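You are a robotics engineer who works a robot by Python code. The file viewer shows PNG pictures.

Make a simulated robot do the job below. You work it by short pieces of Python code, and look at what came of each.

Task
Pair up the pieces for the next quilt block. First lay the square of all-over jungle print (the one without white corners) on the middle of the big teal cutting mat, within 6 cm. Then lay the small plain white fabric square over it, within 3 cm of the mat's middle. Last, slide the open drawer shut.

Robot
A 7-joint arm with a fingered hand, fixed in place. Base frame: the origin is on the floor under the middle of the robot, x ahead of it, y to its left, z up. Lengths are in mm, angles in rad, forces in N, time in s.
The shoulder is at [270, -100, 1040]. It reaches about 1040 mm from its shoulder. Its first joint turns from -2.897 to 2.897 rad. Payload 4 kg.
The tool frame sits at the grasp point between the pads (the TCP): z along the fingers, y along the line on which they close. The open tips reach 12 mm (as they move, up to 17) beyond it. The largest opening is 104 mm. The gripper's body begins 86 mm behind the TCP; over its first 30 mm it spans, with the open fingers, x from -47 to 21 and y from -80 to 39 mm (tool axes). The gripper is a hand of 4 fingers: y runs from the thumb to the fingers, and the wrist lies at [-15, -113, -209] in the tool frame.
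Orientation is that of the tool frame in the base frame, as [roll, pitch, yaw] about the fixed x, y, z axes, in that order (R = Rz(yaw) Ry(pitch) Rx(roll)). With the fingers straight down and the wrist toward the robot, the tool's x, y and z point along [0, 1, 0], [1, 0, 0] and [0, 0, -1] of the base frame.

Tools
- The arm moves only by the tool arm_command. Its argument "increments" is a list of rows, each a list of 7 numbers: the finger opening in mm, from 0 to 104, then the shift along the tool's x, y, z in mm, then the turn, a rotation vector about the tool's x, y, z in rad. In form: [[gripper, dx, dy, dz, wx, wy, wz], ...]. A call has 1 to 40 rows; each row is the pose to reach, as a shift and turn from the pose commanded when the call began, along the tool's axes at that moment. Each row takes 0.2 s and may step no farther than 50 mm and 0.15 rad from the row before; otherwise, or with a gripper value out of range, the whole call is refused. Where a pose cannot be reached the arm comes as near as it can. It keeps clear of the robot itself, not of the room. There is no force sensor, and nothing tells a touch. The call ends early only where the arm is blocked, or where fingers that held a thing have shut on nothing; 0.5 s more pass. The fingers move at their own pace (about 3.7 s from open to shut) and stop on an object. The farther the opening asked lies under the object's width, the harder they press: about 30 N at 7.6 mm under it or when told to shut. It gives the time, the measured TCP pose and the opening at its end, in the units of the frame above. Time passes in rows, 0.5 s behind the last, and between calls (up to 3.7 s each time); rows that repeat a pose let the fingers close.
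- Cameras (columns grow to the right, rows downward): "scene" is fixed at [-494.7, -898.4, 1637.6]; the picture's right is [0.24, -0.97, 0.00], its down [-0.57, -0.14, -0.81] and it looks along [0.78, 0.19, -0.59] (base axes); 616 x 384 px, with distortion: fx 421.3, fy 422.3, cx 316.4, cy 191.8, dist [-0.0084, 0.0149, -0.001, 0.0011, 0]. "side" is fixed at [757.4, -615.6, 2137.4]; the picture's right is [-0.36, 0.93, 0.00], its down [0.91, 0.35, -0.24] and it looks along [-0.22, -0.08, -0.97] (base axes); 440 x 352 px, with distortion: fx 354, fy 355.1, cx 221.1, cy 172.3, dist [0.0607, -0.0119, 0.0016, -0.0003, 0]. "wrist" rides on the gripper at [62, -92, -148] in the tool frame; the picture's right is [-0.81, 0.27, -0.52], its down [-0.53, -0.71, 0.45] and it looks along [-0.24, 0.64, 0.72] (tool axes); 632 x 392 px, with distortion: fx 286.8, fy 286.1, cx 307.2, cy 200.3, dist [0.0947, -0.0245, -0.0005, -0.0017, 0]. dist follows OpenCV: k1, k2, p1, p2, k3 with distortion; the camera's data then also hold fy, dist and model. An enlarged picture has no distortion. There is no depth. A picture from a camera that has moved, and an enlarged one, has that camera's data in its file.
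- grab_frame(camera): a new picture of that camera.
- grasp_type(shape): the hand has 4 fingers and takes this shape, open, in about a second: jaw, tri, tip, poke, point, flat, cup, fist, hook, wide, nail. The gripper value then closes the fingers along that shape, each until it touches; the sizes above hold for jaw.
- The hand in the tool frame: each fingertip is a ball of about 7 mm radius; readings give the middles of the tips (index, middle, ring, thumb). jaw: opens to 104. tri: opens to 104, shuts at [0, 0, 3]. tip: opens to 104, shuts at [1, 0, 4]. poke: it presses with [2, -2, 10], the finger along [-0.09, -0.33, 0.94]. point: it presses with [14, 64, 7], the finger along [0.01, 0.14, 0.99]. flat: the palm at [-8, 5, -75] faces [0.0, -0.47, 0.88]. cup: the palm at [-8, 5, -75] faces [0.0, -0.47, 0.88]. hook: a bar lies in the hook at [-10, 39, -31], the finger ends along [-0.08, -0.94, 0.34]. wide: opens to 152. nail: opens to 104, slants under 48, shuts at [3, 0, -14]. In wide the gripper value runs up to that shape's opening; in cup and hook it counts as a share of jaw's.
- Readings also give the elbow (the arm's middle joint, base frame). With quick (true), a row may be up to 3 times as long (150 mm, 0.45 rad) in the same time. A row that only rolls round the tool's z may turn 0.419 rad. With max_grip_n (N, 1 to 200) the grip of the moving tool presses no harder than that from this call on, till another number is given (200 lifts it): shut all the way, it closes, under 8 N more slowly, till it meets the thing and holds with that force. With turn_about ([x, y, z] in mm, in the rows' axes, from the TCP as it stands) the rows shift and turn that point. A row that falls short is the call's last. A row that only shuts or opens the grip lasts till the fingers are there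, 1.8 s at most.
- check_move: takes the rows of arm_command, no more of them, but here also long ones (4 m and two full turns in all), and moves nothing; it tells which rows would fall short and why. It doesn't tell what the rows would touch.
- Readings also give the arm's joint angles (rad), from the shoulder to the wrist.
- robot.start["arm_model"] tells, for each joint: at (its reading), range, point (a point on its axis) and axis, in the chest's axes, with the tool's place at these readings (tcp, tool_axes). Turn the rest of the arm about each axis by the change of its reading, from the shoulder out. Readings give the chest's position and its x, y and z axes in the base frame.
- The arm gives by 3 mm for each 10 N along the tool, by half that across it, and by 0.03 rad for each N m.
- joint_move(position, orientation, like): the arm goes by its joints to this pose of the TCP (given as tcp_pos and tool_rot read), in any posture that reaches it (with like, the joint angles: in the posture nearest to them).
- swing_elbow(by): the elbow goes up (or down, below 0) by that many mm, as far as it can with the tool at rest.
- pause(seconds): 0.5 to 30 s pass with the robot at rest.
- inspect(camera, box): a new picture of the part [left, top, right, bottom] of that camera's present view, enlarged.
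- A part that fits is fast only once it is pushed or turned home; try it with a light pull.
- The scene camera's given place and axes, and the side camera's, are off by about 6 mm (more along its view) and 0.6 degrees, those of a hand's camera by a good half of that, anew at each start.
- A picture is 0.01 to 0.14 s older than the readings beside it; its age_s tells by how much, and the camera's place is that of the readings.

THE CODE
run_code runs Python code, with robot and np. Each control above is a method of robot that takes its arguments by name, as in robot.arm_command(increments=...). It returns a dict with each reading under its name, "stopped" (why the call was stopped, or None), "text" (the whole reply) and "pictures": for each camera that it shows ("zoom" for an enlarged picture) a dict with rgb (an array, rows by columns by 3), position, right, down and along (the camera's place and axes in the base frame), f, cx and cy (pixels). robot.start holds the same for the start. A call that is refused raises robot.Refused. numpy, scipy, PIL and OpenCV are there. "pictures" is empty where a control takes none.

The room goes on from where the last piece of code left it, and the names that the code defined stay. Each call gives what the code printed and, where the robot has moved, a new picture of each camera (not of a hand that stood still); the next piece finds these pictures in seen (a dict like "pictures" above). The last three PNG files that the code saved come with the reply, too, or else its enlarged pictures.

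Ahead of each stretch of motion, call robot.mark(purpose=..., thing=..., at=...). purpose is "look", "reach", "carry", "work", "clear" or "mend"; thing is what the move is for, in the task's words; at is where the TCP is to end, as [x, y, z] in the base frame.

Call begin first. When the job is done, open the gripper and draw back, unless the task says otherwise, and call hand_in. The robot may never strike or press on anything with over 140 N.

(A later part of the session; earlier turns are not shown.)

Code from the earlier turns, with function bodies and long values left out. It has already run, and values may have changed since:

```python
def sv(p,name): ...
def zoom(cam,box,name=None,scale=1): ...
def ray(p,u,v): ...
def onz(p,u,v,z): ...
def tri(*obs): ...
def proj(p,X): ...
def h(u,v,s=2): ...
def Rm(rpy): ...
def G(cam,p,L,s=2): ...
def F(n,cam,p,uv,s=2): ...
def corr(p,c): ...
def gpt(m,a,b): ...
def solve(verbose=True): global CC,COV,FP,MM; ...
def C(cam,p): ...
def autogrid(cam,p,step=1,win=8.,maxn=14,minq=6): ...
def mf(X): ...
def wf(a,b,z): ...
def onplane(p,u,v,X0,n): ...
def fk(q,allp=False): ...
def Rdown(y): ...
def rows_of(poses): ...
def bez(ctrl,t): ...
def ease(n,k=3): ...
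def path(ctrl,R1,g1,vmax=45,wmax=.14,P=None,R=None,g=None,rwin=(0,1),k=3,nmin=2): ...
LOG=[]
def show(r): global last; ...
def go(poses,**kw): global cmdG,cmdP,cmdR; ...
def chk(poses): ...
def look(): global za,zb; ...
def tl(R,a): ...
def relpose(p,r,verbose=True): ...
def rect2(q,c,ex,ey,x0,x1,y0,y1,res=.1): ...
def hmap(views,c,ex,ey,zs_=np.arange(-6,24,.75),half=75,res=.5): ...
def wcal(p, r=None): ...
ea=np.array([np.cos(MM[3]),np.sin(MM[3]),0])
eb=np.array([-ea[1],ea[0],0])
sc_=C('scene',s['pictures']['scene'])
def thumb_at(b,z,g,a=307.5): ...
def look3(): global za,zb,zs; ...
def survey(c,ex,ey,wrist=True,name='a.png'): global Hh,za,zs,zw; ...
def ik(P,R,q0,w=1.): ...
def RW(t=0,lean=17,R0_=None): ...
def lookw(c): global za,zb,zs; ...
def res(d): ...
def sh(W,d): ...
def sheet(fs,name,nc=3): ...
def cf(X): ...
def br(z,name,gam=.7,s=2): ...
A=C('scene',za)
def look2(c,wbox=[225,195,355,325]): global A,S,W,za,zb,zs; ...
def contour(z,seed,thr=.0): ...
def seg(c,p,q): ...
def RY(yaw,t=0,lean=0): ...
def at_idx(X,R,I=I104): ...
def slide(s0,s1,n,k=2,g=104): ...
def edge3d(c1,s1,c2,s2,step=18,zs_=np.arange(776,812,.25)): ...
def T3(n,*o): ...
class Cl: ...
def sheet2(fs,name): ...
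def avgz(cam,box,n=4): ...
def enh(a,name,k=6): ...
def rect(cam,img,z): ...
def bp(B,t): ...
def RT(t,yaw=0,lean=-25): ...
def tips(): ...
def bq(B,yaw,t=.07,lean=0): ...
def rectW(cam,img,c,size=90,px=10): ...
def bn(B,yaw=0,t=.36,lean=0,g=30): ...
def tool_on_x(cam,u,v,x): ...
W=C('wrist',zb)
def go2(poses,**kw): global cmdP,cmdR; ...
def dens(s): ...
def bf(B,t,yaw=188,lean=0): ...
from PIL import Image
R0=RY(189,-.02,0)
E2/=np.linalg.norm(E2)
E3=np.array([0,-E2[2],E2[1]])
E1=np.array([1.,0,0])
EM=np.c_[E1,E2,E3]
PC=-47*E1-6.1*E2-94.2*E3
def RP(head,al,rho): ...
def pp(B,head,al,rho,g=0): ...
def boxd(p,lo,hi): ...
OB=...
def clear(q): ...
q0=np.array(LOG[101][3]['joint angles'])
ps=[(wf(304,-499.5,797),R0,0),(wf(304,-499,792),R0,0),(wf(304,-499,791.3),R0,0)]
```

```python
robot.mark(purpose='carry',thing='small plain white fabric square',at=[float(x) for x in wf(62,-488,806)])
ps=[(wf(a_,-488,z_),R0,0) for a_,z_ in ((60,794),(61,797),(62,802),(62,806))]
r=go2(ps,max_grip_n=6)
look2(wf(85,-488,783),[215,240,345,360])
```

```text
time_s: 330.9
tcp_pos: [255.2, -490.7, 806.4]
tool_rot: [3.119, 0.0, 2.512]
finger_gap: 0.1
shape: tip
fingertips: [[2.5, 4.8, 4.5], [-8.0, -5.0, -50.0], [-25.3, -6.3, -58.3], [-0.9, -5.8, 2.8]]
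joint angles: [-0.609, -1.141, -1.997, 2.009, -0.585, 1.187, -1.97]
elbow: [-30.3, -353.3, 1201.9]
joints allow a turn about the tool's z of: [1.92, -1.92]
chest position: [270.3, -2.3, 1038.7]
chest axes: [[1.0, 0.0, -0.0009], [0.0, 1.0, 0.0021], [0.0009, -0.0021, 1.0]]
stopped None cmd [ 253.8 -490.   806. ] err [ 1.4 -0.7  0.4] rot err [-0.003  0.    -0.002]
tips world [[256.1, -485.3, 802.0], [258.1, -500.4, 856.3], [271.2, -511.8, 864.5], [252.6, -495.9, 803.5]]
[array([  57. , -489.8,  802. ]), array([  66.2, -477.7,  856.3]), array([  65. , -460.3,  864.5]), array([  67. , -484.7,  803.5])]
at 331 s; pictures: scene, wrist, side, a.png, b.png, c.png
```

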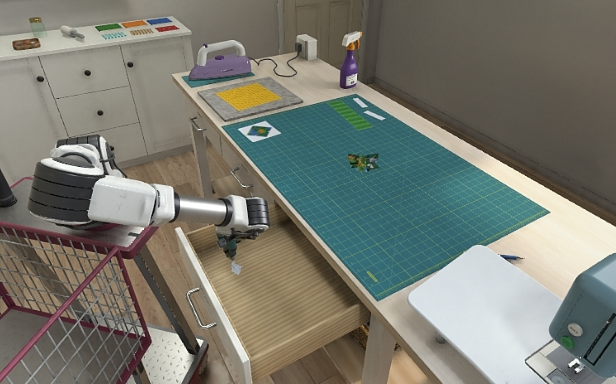

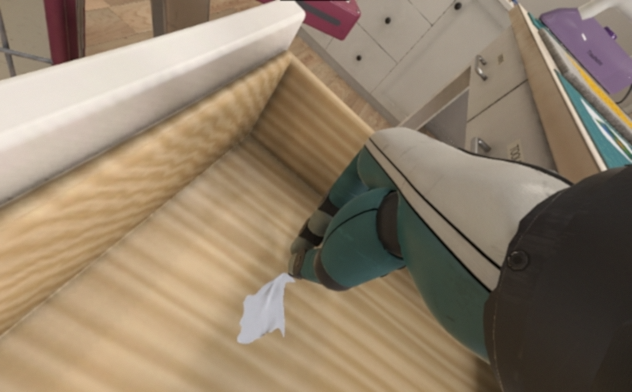

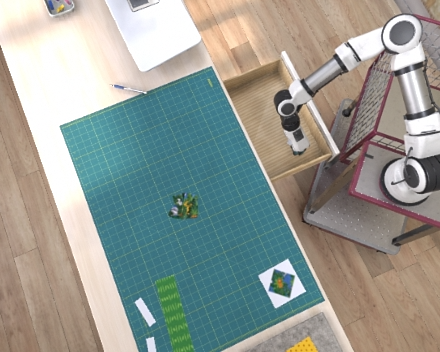

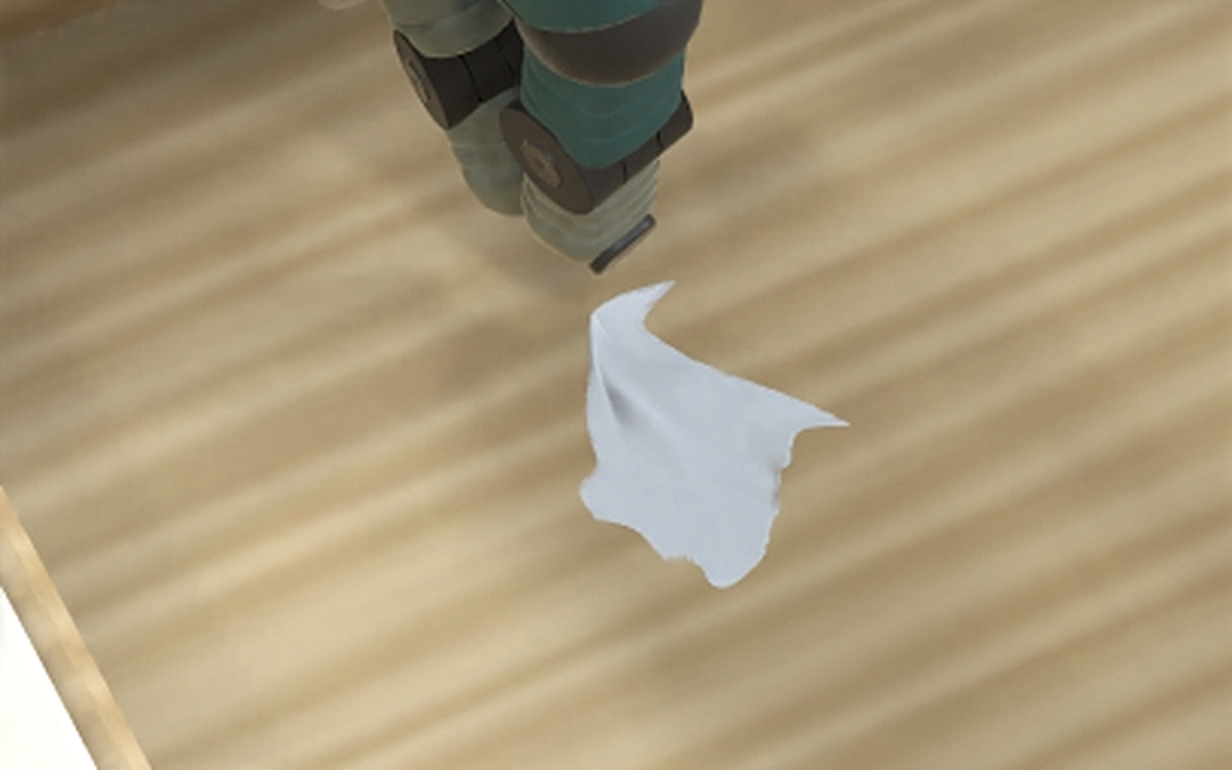

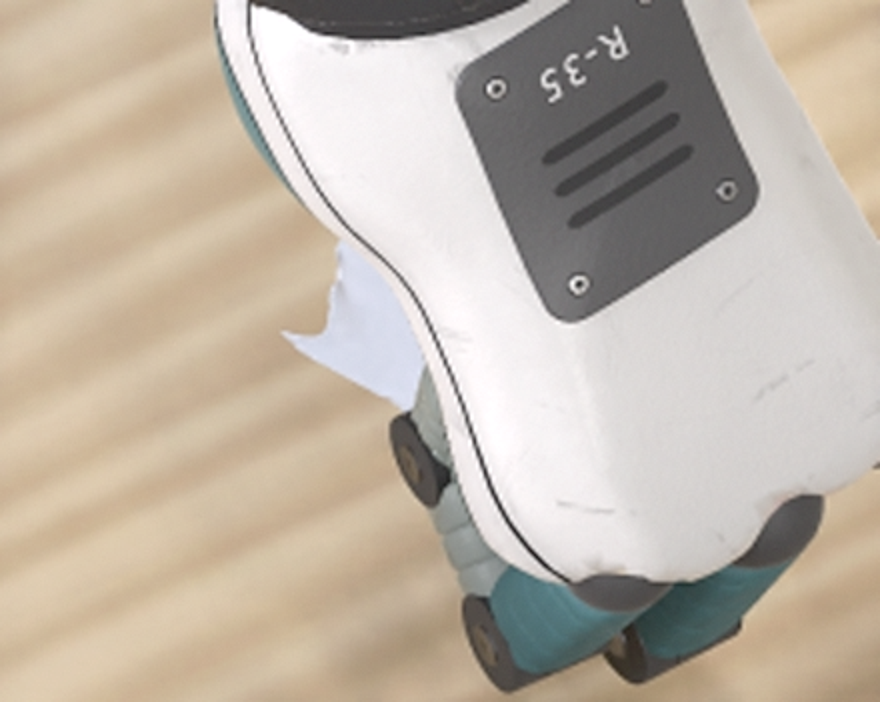

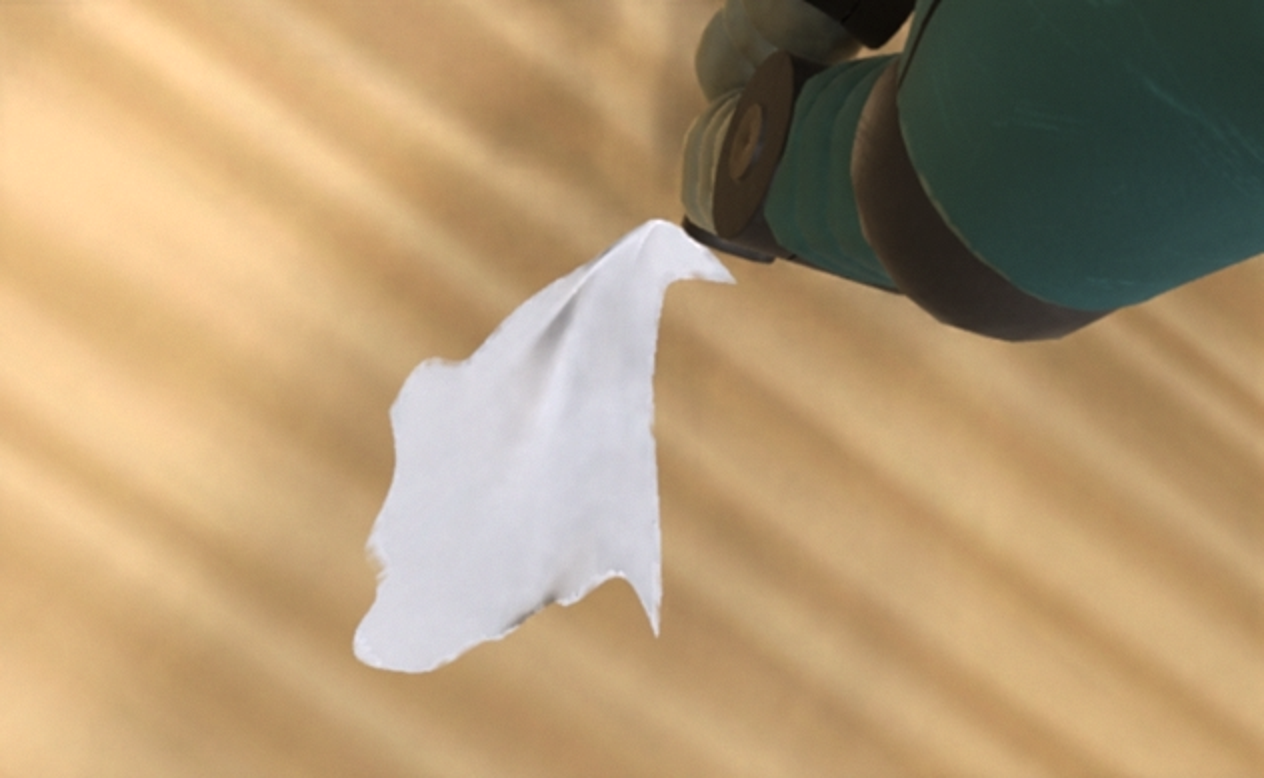

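```python
for p in [(674,282),(595,316),(587,420),(580,492),(668,558),(724,588),(780,470),(850,424),(800,432),(605,385),(622,410),(660,425)]: print(p,mf(onz(A,*h(*p),782)))
print()
for p in [(736,283),(657,220),(468,362),(410,372),(370,550),(365,660),(530,615),(658,637),(618,572),(578,287),(555,335),(550,400)]: print(p,mf(onz(W,*h(*p),782)))
c=wf(88,-487,783);u,v=proj(sc_,c)[0]
z,a=avgz('scene',[u-15,v-9,u+15,v+10],6);enh(a,'a.png',5);A2=C('scene',z);aA=a
z,a=avgz('wrist',[228,268,302,350],6);enh(a,'c.png',5);W2=C('wrist',z);aW=a
g=aW.mean(2);m=np.median(g[150:300,280:360]);Image.fromarray(np.clip(128+(g-m)*8,0,255).astype(np.uint8)).resize((1264,778),Image.BICUBIC).save('b.png')
```

```text
(674, 282) [  66.3 -475.4  782. ]
(595, 316) [  66.8 -486.3  782. ]
(587, 420) [  83. -494.  782.]
(580, 492) [  93.9 -499.3  782. ]
(668, 558) [ 109.6 -494.2  782. ]
(724, 588) [ 117.6 -490.2  782. ]
(780, 470) [ 103.  -476.6  782. ]
(850, 424) [ 100.2 -466.   782. ]
(800, 432) [  98.3 -471.9  782. ]
(605, 385) [  78.5 -489.8  782. ]
(622, 410) [  83.6 -489.6  782. ]
(660, 425) [  88.4 -486.5  782. ]

(736, 283) [  66.7 -472.9  782. ]
(657, 220) [  66.6 -483.9  782. ]
(468, 362) [  91.3 -493.3  782. ]
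(410, 372) [  95.4 -497.5  782. ]
(370, 550) [ 110.4 -491.9  782. ]
(365, 660) [ 118.  -487.1  782. ]
(530, 615) [ 106.7 -475.8  782. ]
(658, 637) [ 101.3 -463.5  782. ]
(618, 572) [  98.7 -470.   782. ]
(578, 287) [  78.1 -487.6  782. ]
(555, 335) [  83.7 -487.2  782. ]
(550, 400) [  89.3 -484.3  782. ]
at 331 s; pictures: a.png, c.png, b.png
```

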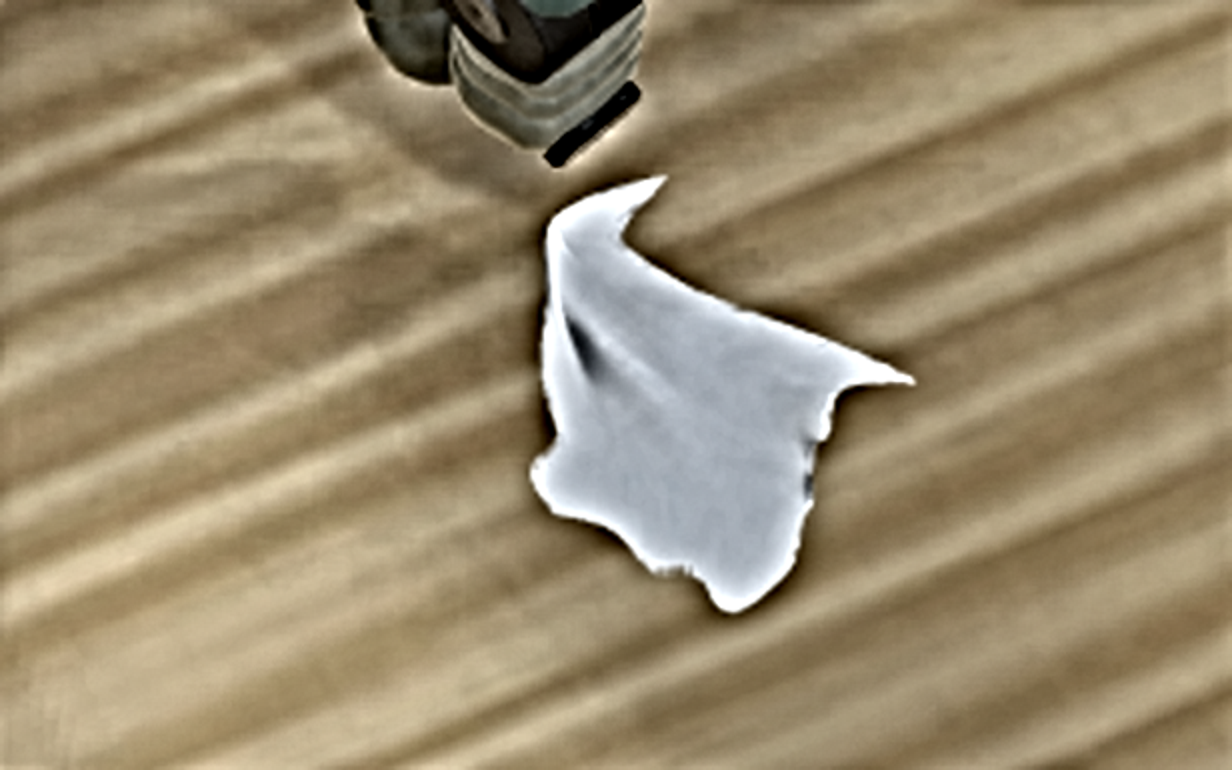

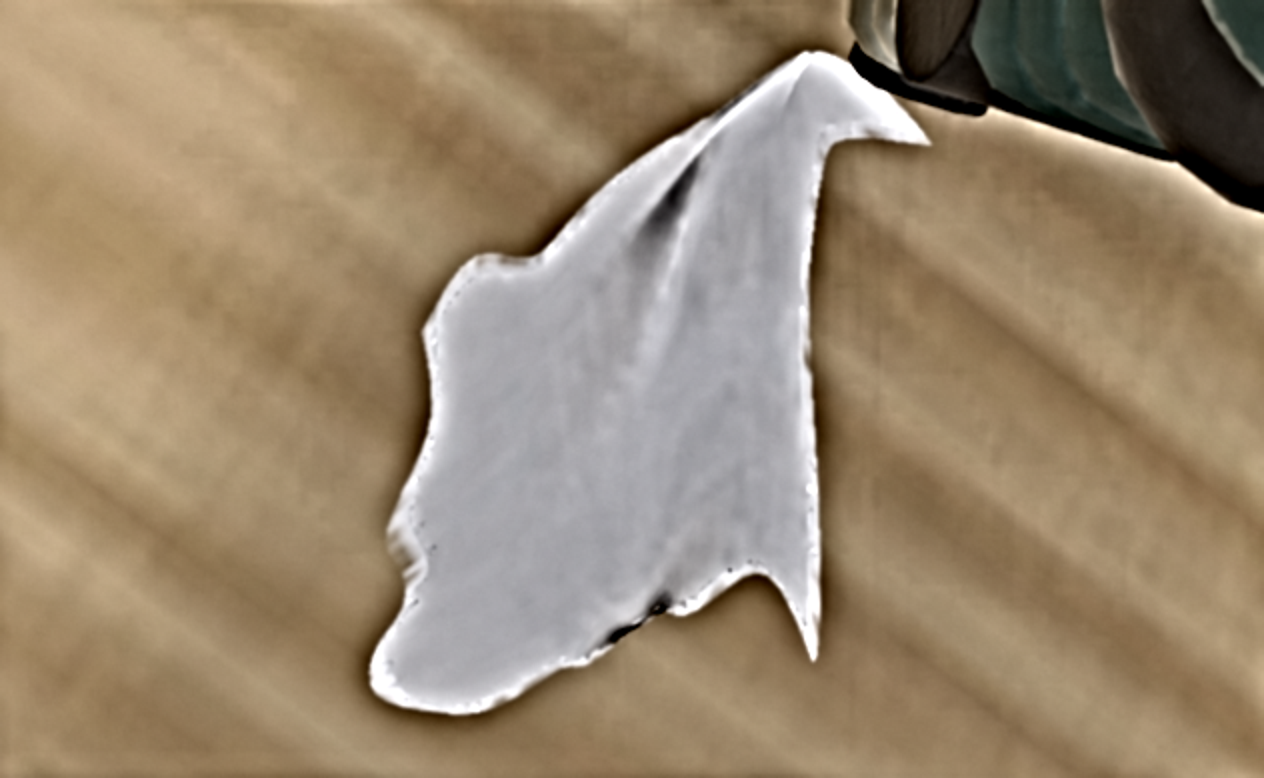

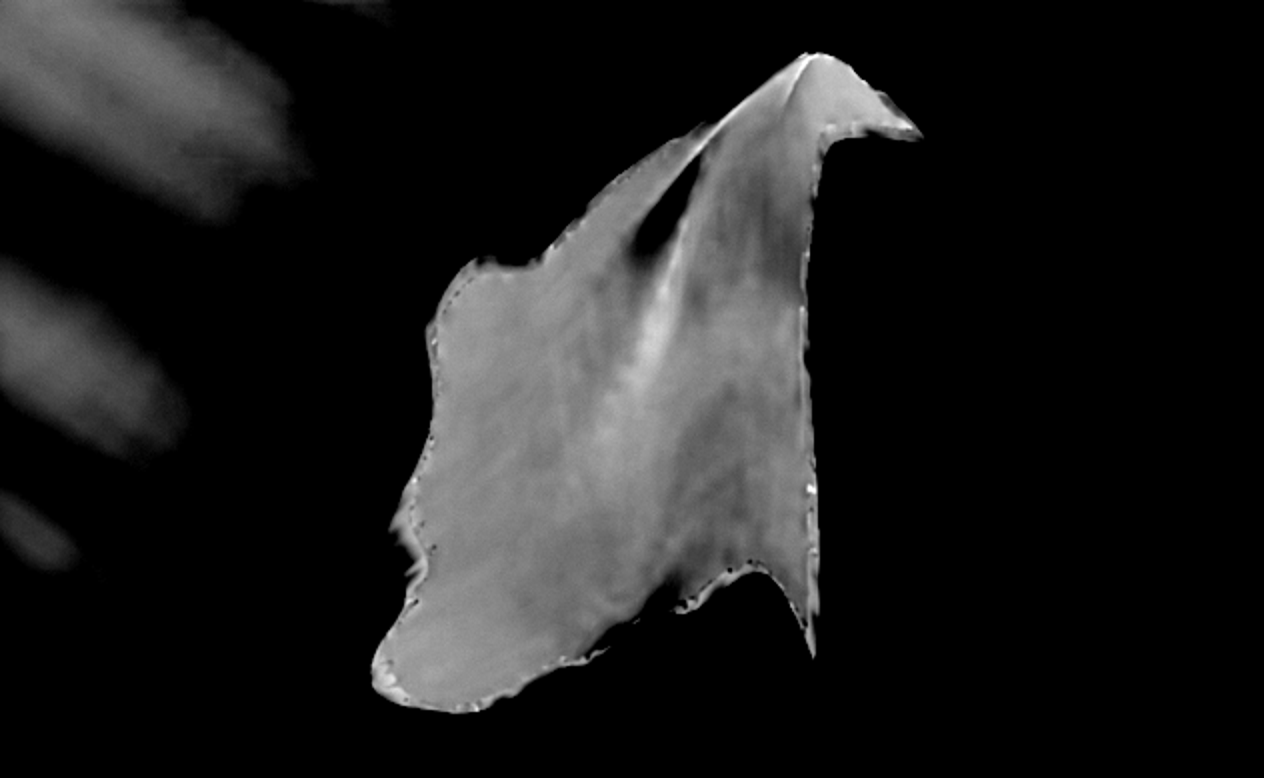

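```python
R1=RY(170,-.02,0);c=(82.5,-486.5)
robot.mark(purpose='reach',thing='small plain white fabric square',at=[float(x) for x in wf(*c,793)])
ps=path([wf(*c,806),wf(*c,799)],R1,22,vmax=6)
ps+=[(wf(*c,795),R1,22),(wf(*c,793.3),R1,22)]
r=go2(ps,max_grip_n=6)
zb0=zoom('wrist',[235,205,345,315]);br(zb0,'d.png',1.0)
ps=[(wf(*c,793.2),R1,g) for g in (19,16,13,13)]
r=go2(ps)
look2(wf(85,-488,783),[235,205,345,315]);Image.open('d.png').save('b.png')
```

```text
time_s: 332.8
tcp_pos: [241.4, -505.7, 794.4]
tool_rot: [3.116, 0.002, 2.181]
finger_gap: 23.1
shape: tip
fingertips: [[0.2, 19.2, 4.1], [-8.8, -3.1, -46.7], [-25.6, -6.7, -56.0], [0.2, -18.6, 2.5]]
joint angles: [-0.529, -1.152, -2.026, 2.005, -0.538, 1.023, -1.824]
elbow: [-52.0, -329.9, 1196.2]
joints allow a turn about the tool's z of: [1.92, -2.094]
chest position: [270.2, -2.2, 1038.7]
chest axes: [[1.0, 0.0, -0.0009], [0.0, 1.0, 0.002], [0.0009, -0.002, 1.0]]
stopped None cmd [ 240.3 -505.6  793.3] err [ 1.1 -0.1  1.1] rot err [-0.006 -0.002 -0.002]
tips world [[257.1, -494.5, 790.8], [242.9, -515.3, 841.0], [249.3, -531.2, 850.3], [226.1, -516.2, 791.4]]
[array([  62.8, -482.5,  790.8]), array([  87.5, -477.8,  841. ]), array([  94.2, -461.9,  850.3]), array([ 100. , -489. ,  791.4])]
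time_s: 334.7
tcp_pos: [241.5, -505.7, 794.5]
tool_rot: [3.116, 0.002, 2.181]
finger_gap: 12.1
shape: tip
fingertips: [[0.5, 13.6, 5.2], [-8.8, -3.1, -46.7], [-24.7, -6.7, -54.8], [0.3, -13.6, 2.8]]
joint angles: [-0.529, -1.152, -2.026, 2.005, -0.538, 1.023, -1.824]
elbow: [-52.0, -329.9, 1196.2]
joints allow a turn about the tool's z of: [1.92, -2.094]
chest position: [270.2, -2.2, 1038.7]
chest axes: [[1.0, 0.0, -0.0009], [0.0, 1.0, 0.002], [0.0009, -0.002, 1.0]]
stopped None cmd [ 240.3 -505.6  793.2] err [ 1.2 -0.1  1.3] rot err [-0.006 -0.002 -0.002]
tips world [[252.5, -497.4, 789.6], [243.0, -515.3, 841.1], [249.0, -530.5, 849.2], [230.2, -513.2, 791.4]]
[array([  68.1, -483.7,  789.6]), array([  87.5, -477.7,  841.1]), array([  93.9, -462.7,  849.2]), array([  95. , -488.2,  791.4])]
at 335 s; pictures: scene, wrist, side, a.png, c.png, b.png
```

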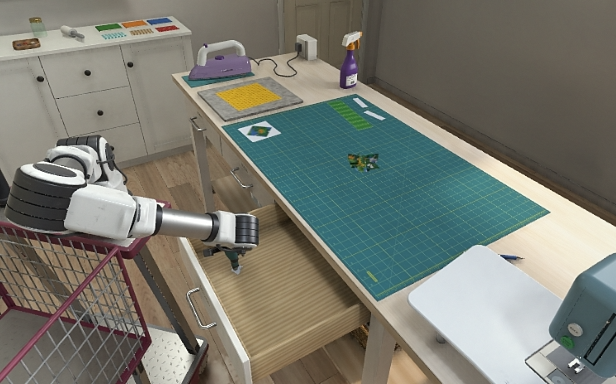

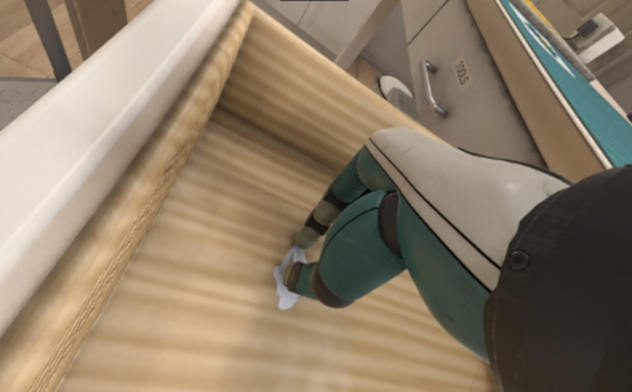

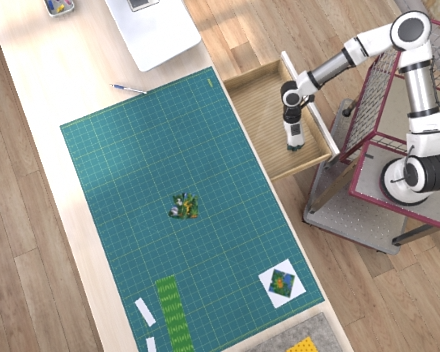

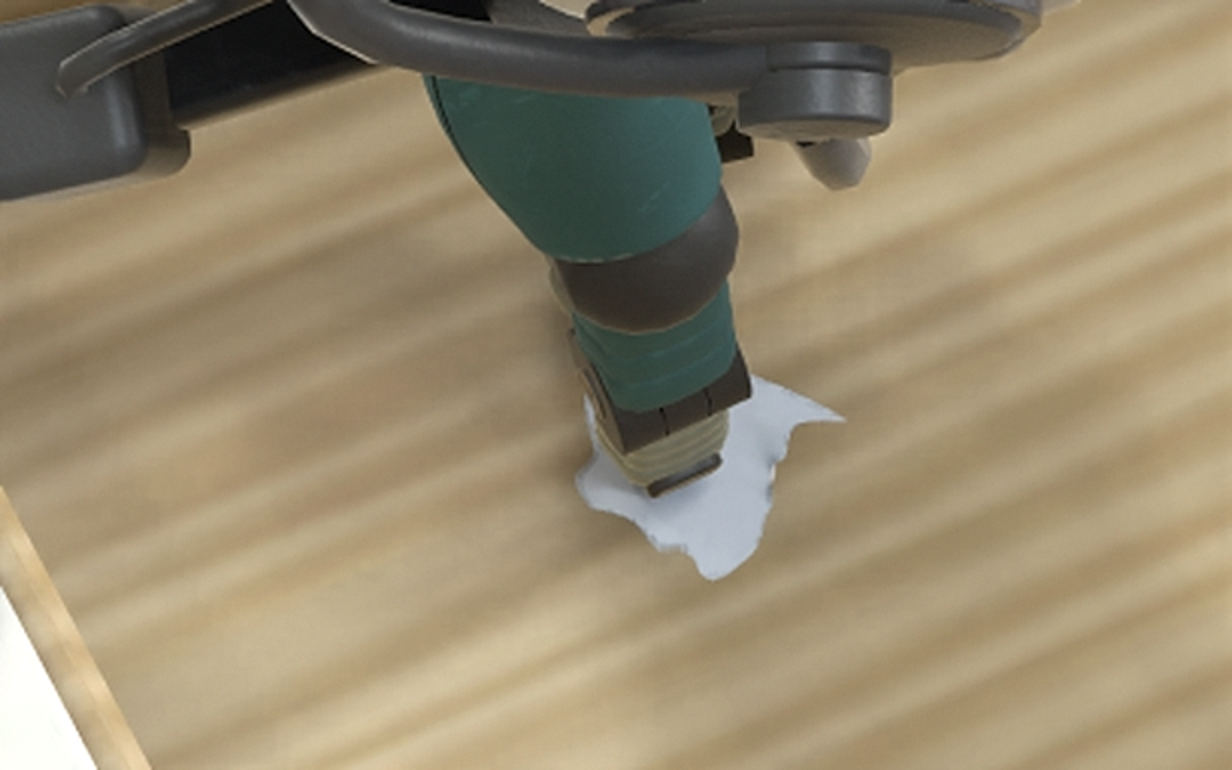

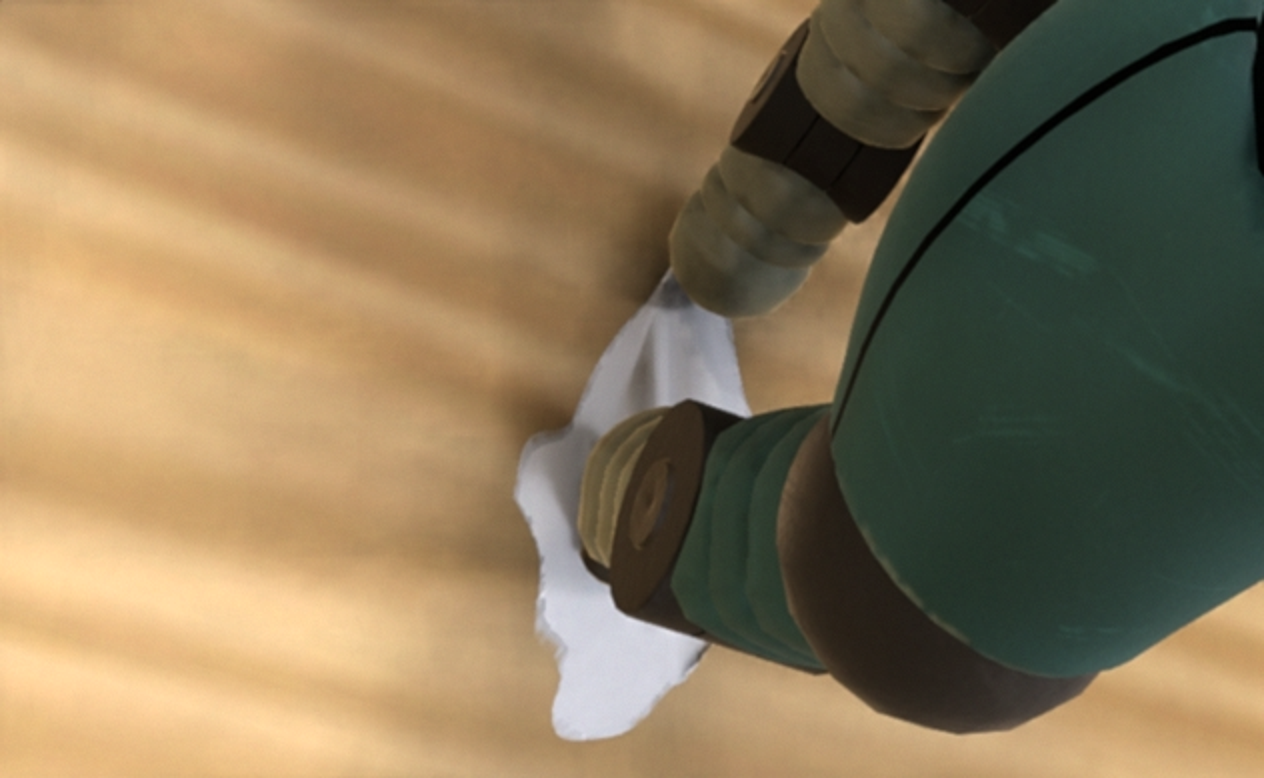

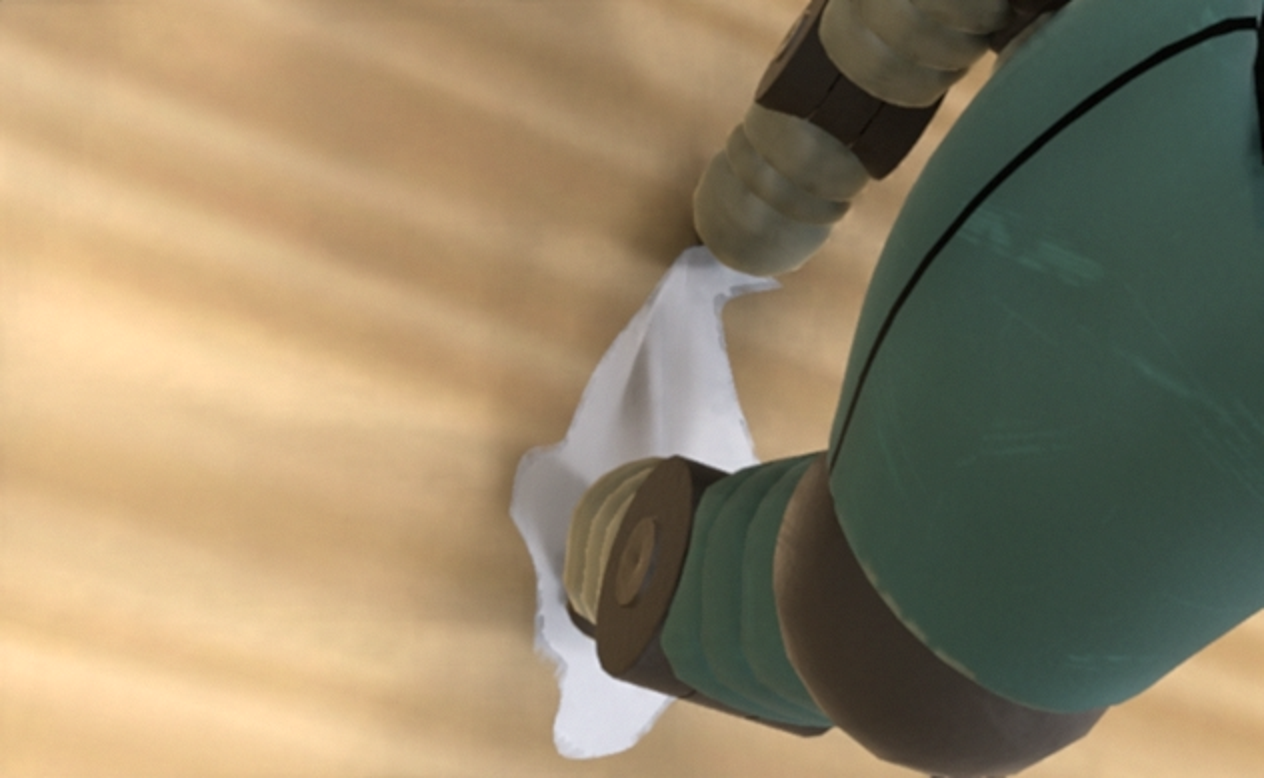

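```python
z,a=avgz('wrist',[275,232,320,275],6);enh(a,'c.png',3);W2=C('wrist',z);br(dict(rgb=a),'a.png',.8)
```

```text
at 335 s; pictures: c.png, a.png
```

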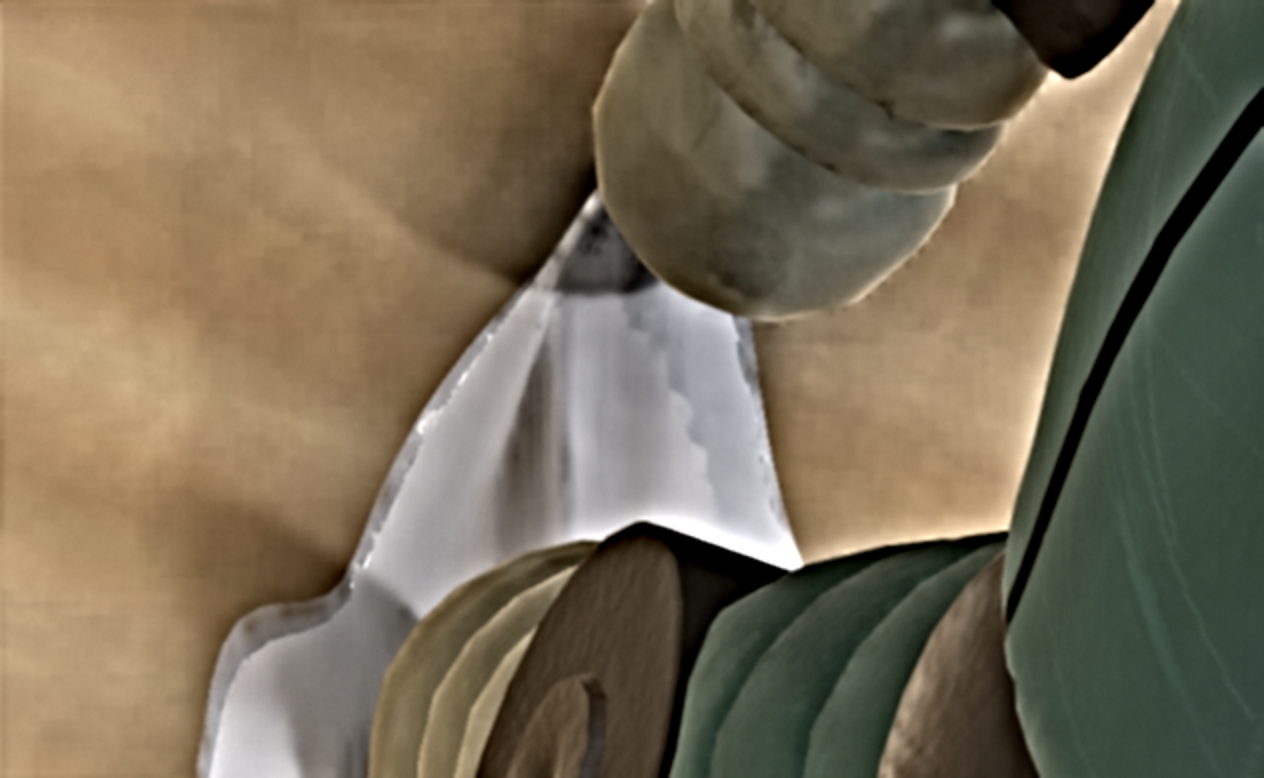

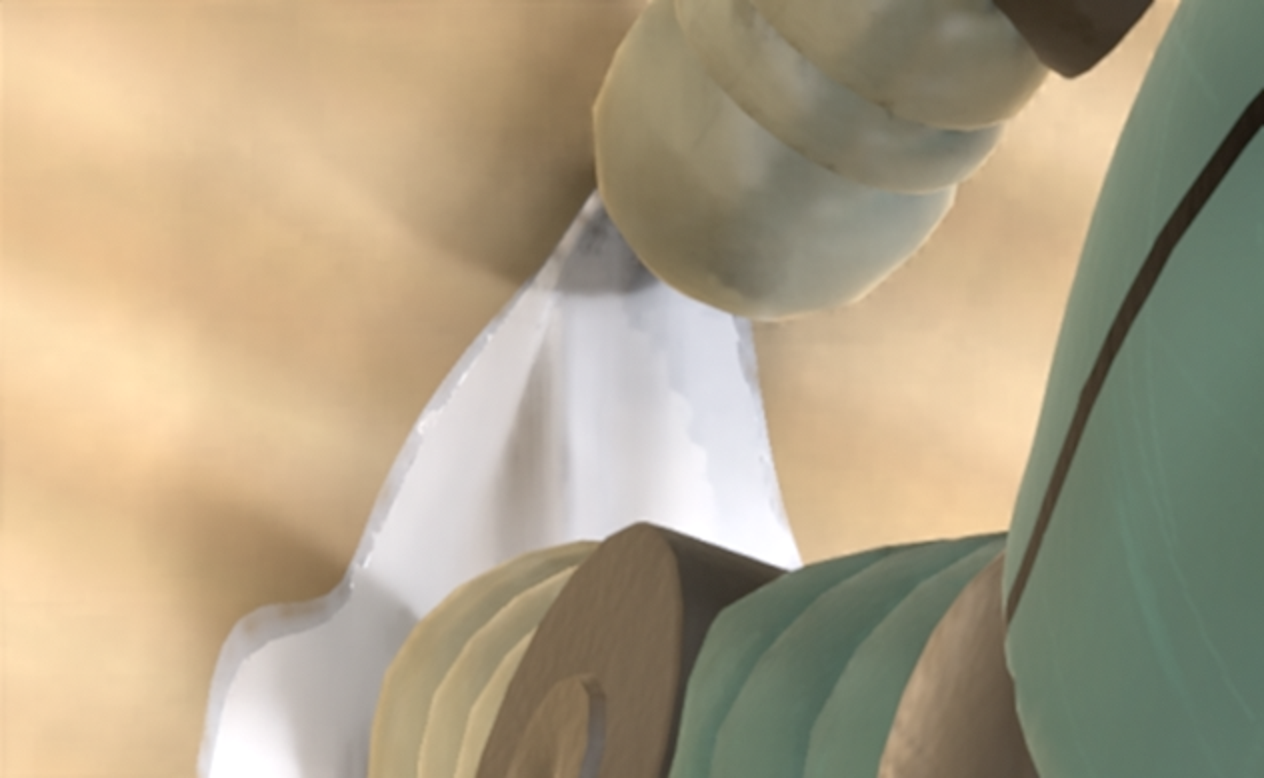

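```python
robot.mark(purpose='work',thing='small plain white fabric square',at=[float(x) for x in wf(*c,792.5)])
R1=RY(170,-.04,0)
ps=[(wf(*c,792.5),R1,g) for g in (13,9,5,0,0,0)]
r=go2(ps)
look2(wf(85,-488,783),[235,205,345,315])
```

```text
time_s: 338.2
tcp_pos: [241.4, -505.4, 794.5]
tool_rot: [3.103, 0.003, 2.181]
finger_gap: 0.0
shape: tip
fingertips: [[1.3, 7.4, 4.8], [-9.0, -2.2, -55.0], [-24.7, -5.7, -64.0], [-0.5, -2.3, 4.3]]
joint angles: [-0.531, -1.154, -2.03, 1.998, -0.522, 1.031, -1.836]
elbow: [-54.4, -330.4, 1193.2]
joints allow a turn about the tool's z of: [1.92, -2.094]
chest position: [270.2, -2.1, 1038.7]
chest axes: [[1.0, 0.0, -0.0008], [0.0, 1.0, 0.0019], [0.0008, -0.0019, 1.0]]
stopped None cmd [ 240.3 -505.6  792.5] err [1.1 0.2 2. ] rot err [ 0.001 -0.003 -0.003]
tips world [[246.9, -500.0, 790.0], [242.9, -515.1, 849.4], [248.8, -530.2, 858.3], [239.9, -507.0, 790.1]]
[array([  73.9, -485.8,  790. ]), array([  87.4, -477.9,  849.4]), array([  93.8, -463.1,  858.3]), array([  83.8, -485.7,  790.1])]
at 338 s; pictures: scene, wrist, side, a.png, b.png, c.png
```

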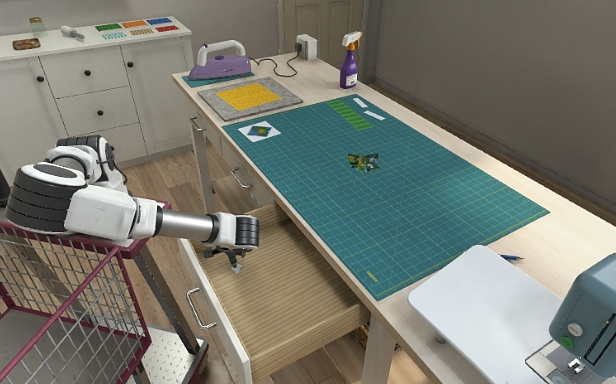

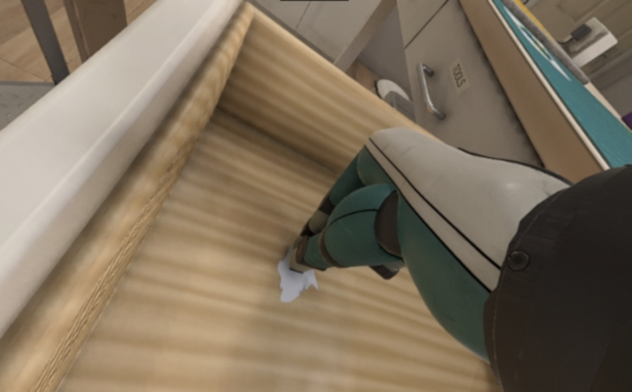

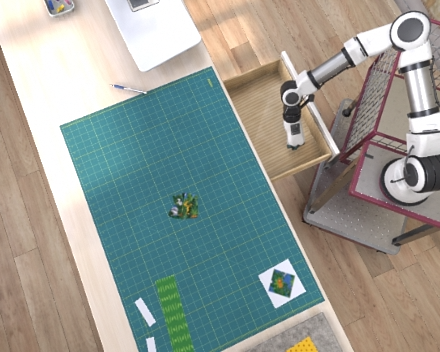

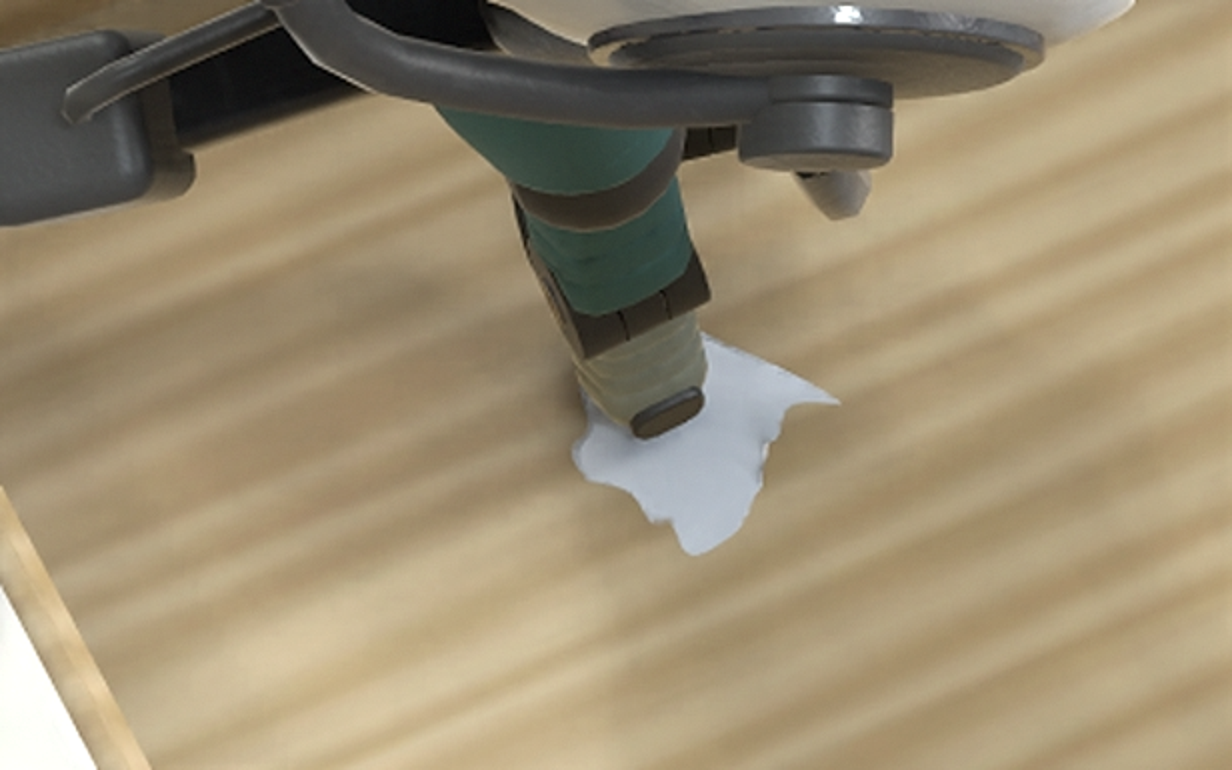

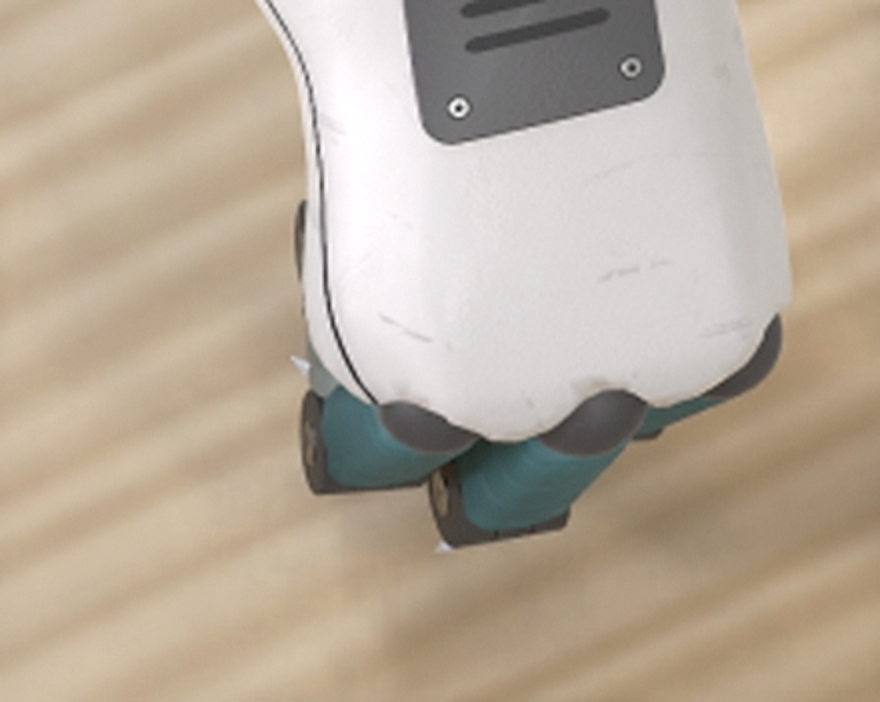

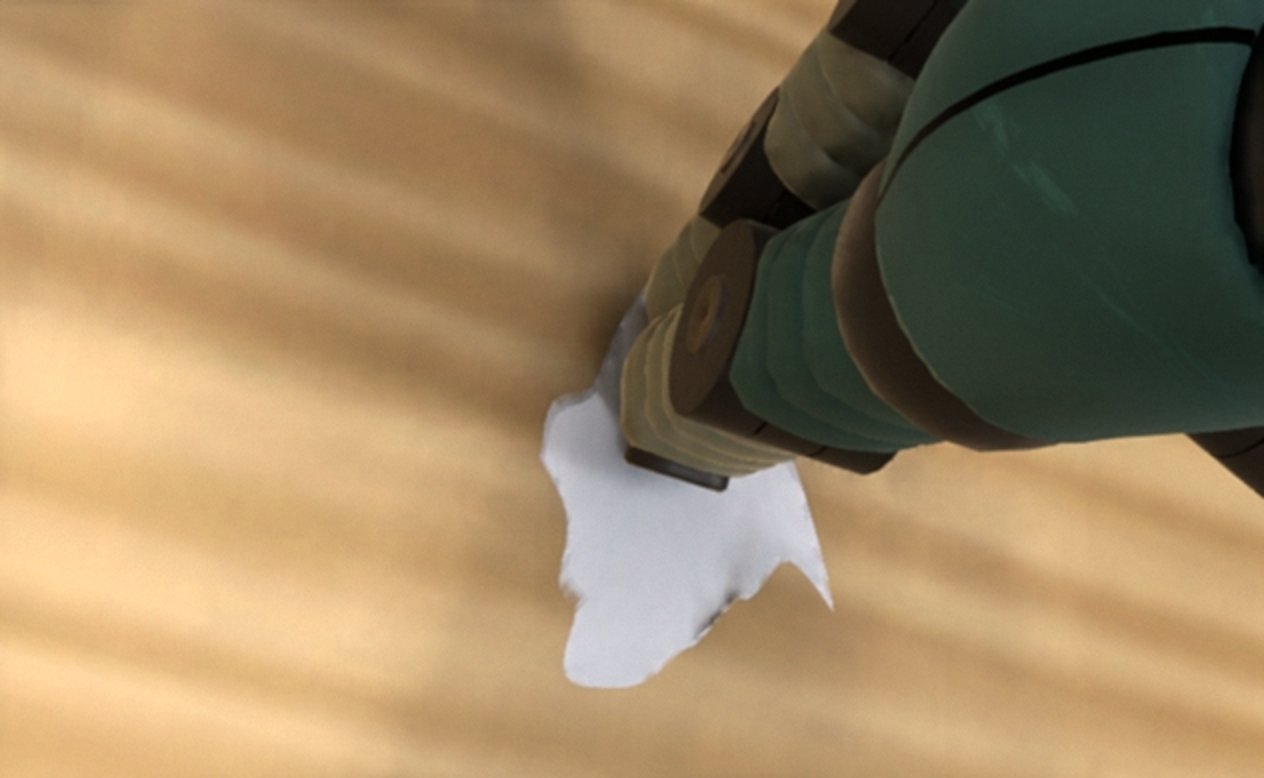

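```python
robot.mark(purpose='carry',thing='small plain white fabric square',at=[float(x) for x in wf(66,-482,812)])
ps=[(wf(a_,b_,z_),R1,0) for a_,b_,z_ in ((82.5,-486.5,795),(82,-486.5,800),(78,-485,806),(70,-483,810),(66,-482,812))]
r=go2(ps)
look2(wf(85,-488,783),[225,230,345,350])
```

```text
time_s: 339.7
tcp_pos: [256.4, -499.0, 812.7]
tool_rot: [3.103, 0.003, 2.181]
finger_gap: 0.0
shape: tip
fingertips: [[2.3, 5.5, 5.3], [-8.8, -2.8, -53.0], [-24.7, -5.2, -59.7], [-1.3, -4.6, 3.1]]
joint angles: [-0.527, -1.122, -1.995, 2.039, -0.499, 1.019, -1.803]
elbow: [-47.7, -324.5, 1208.5]
joints allow a turn about the tool's z of: [1.745, -2.269]
chest position: [270.2, -2.2, 1038.7]
chest axes: [[1.0, 0.0, -0.0009], [0.0, 1.0, 0.002], [0.0009, -0.002, 1.0]]
stopped None cmd [ 255.2 -497.1  812. ] err [ 1.2 -1.9  0.7] rot err [ 0.001 -0.003 -0.003]
tips world [[259.8, -493.9, 807.6], [257.4, -508.9, 865.6], [264.3, -523.4, 872.2], [253.5, -502.6, 809.4]]
[array([  60.4, -481.1,  807.6]), array([  72.7, -472.1,  865.6]), array([  78. , -456.9,  872.2]), array([  71.1, -479.3,  809.4])]
at 340 s; pictures: scene, wrist, side, a.png, b.png, c.png
```

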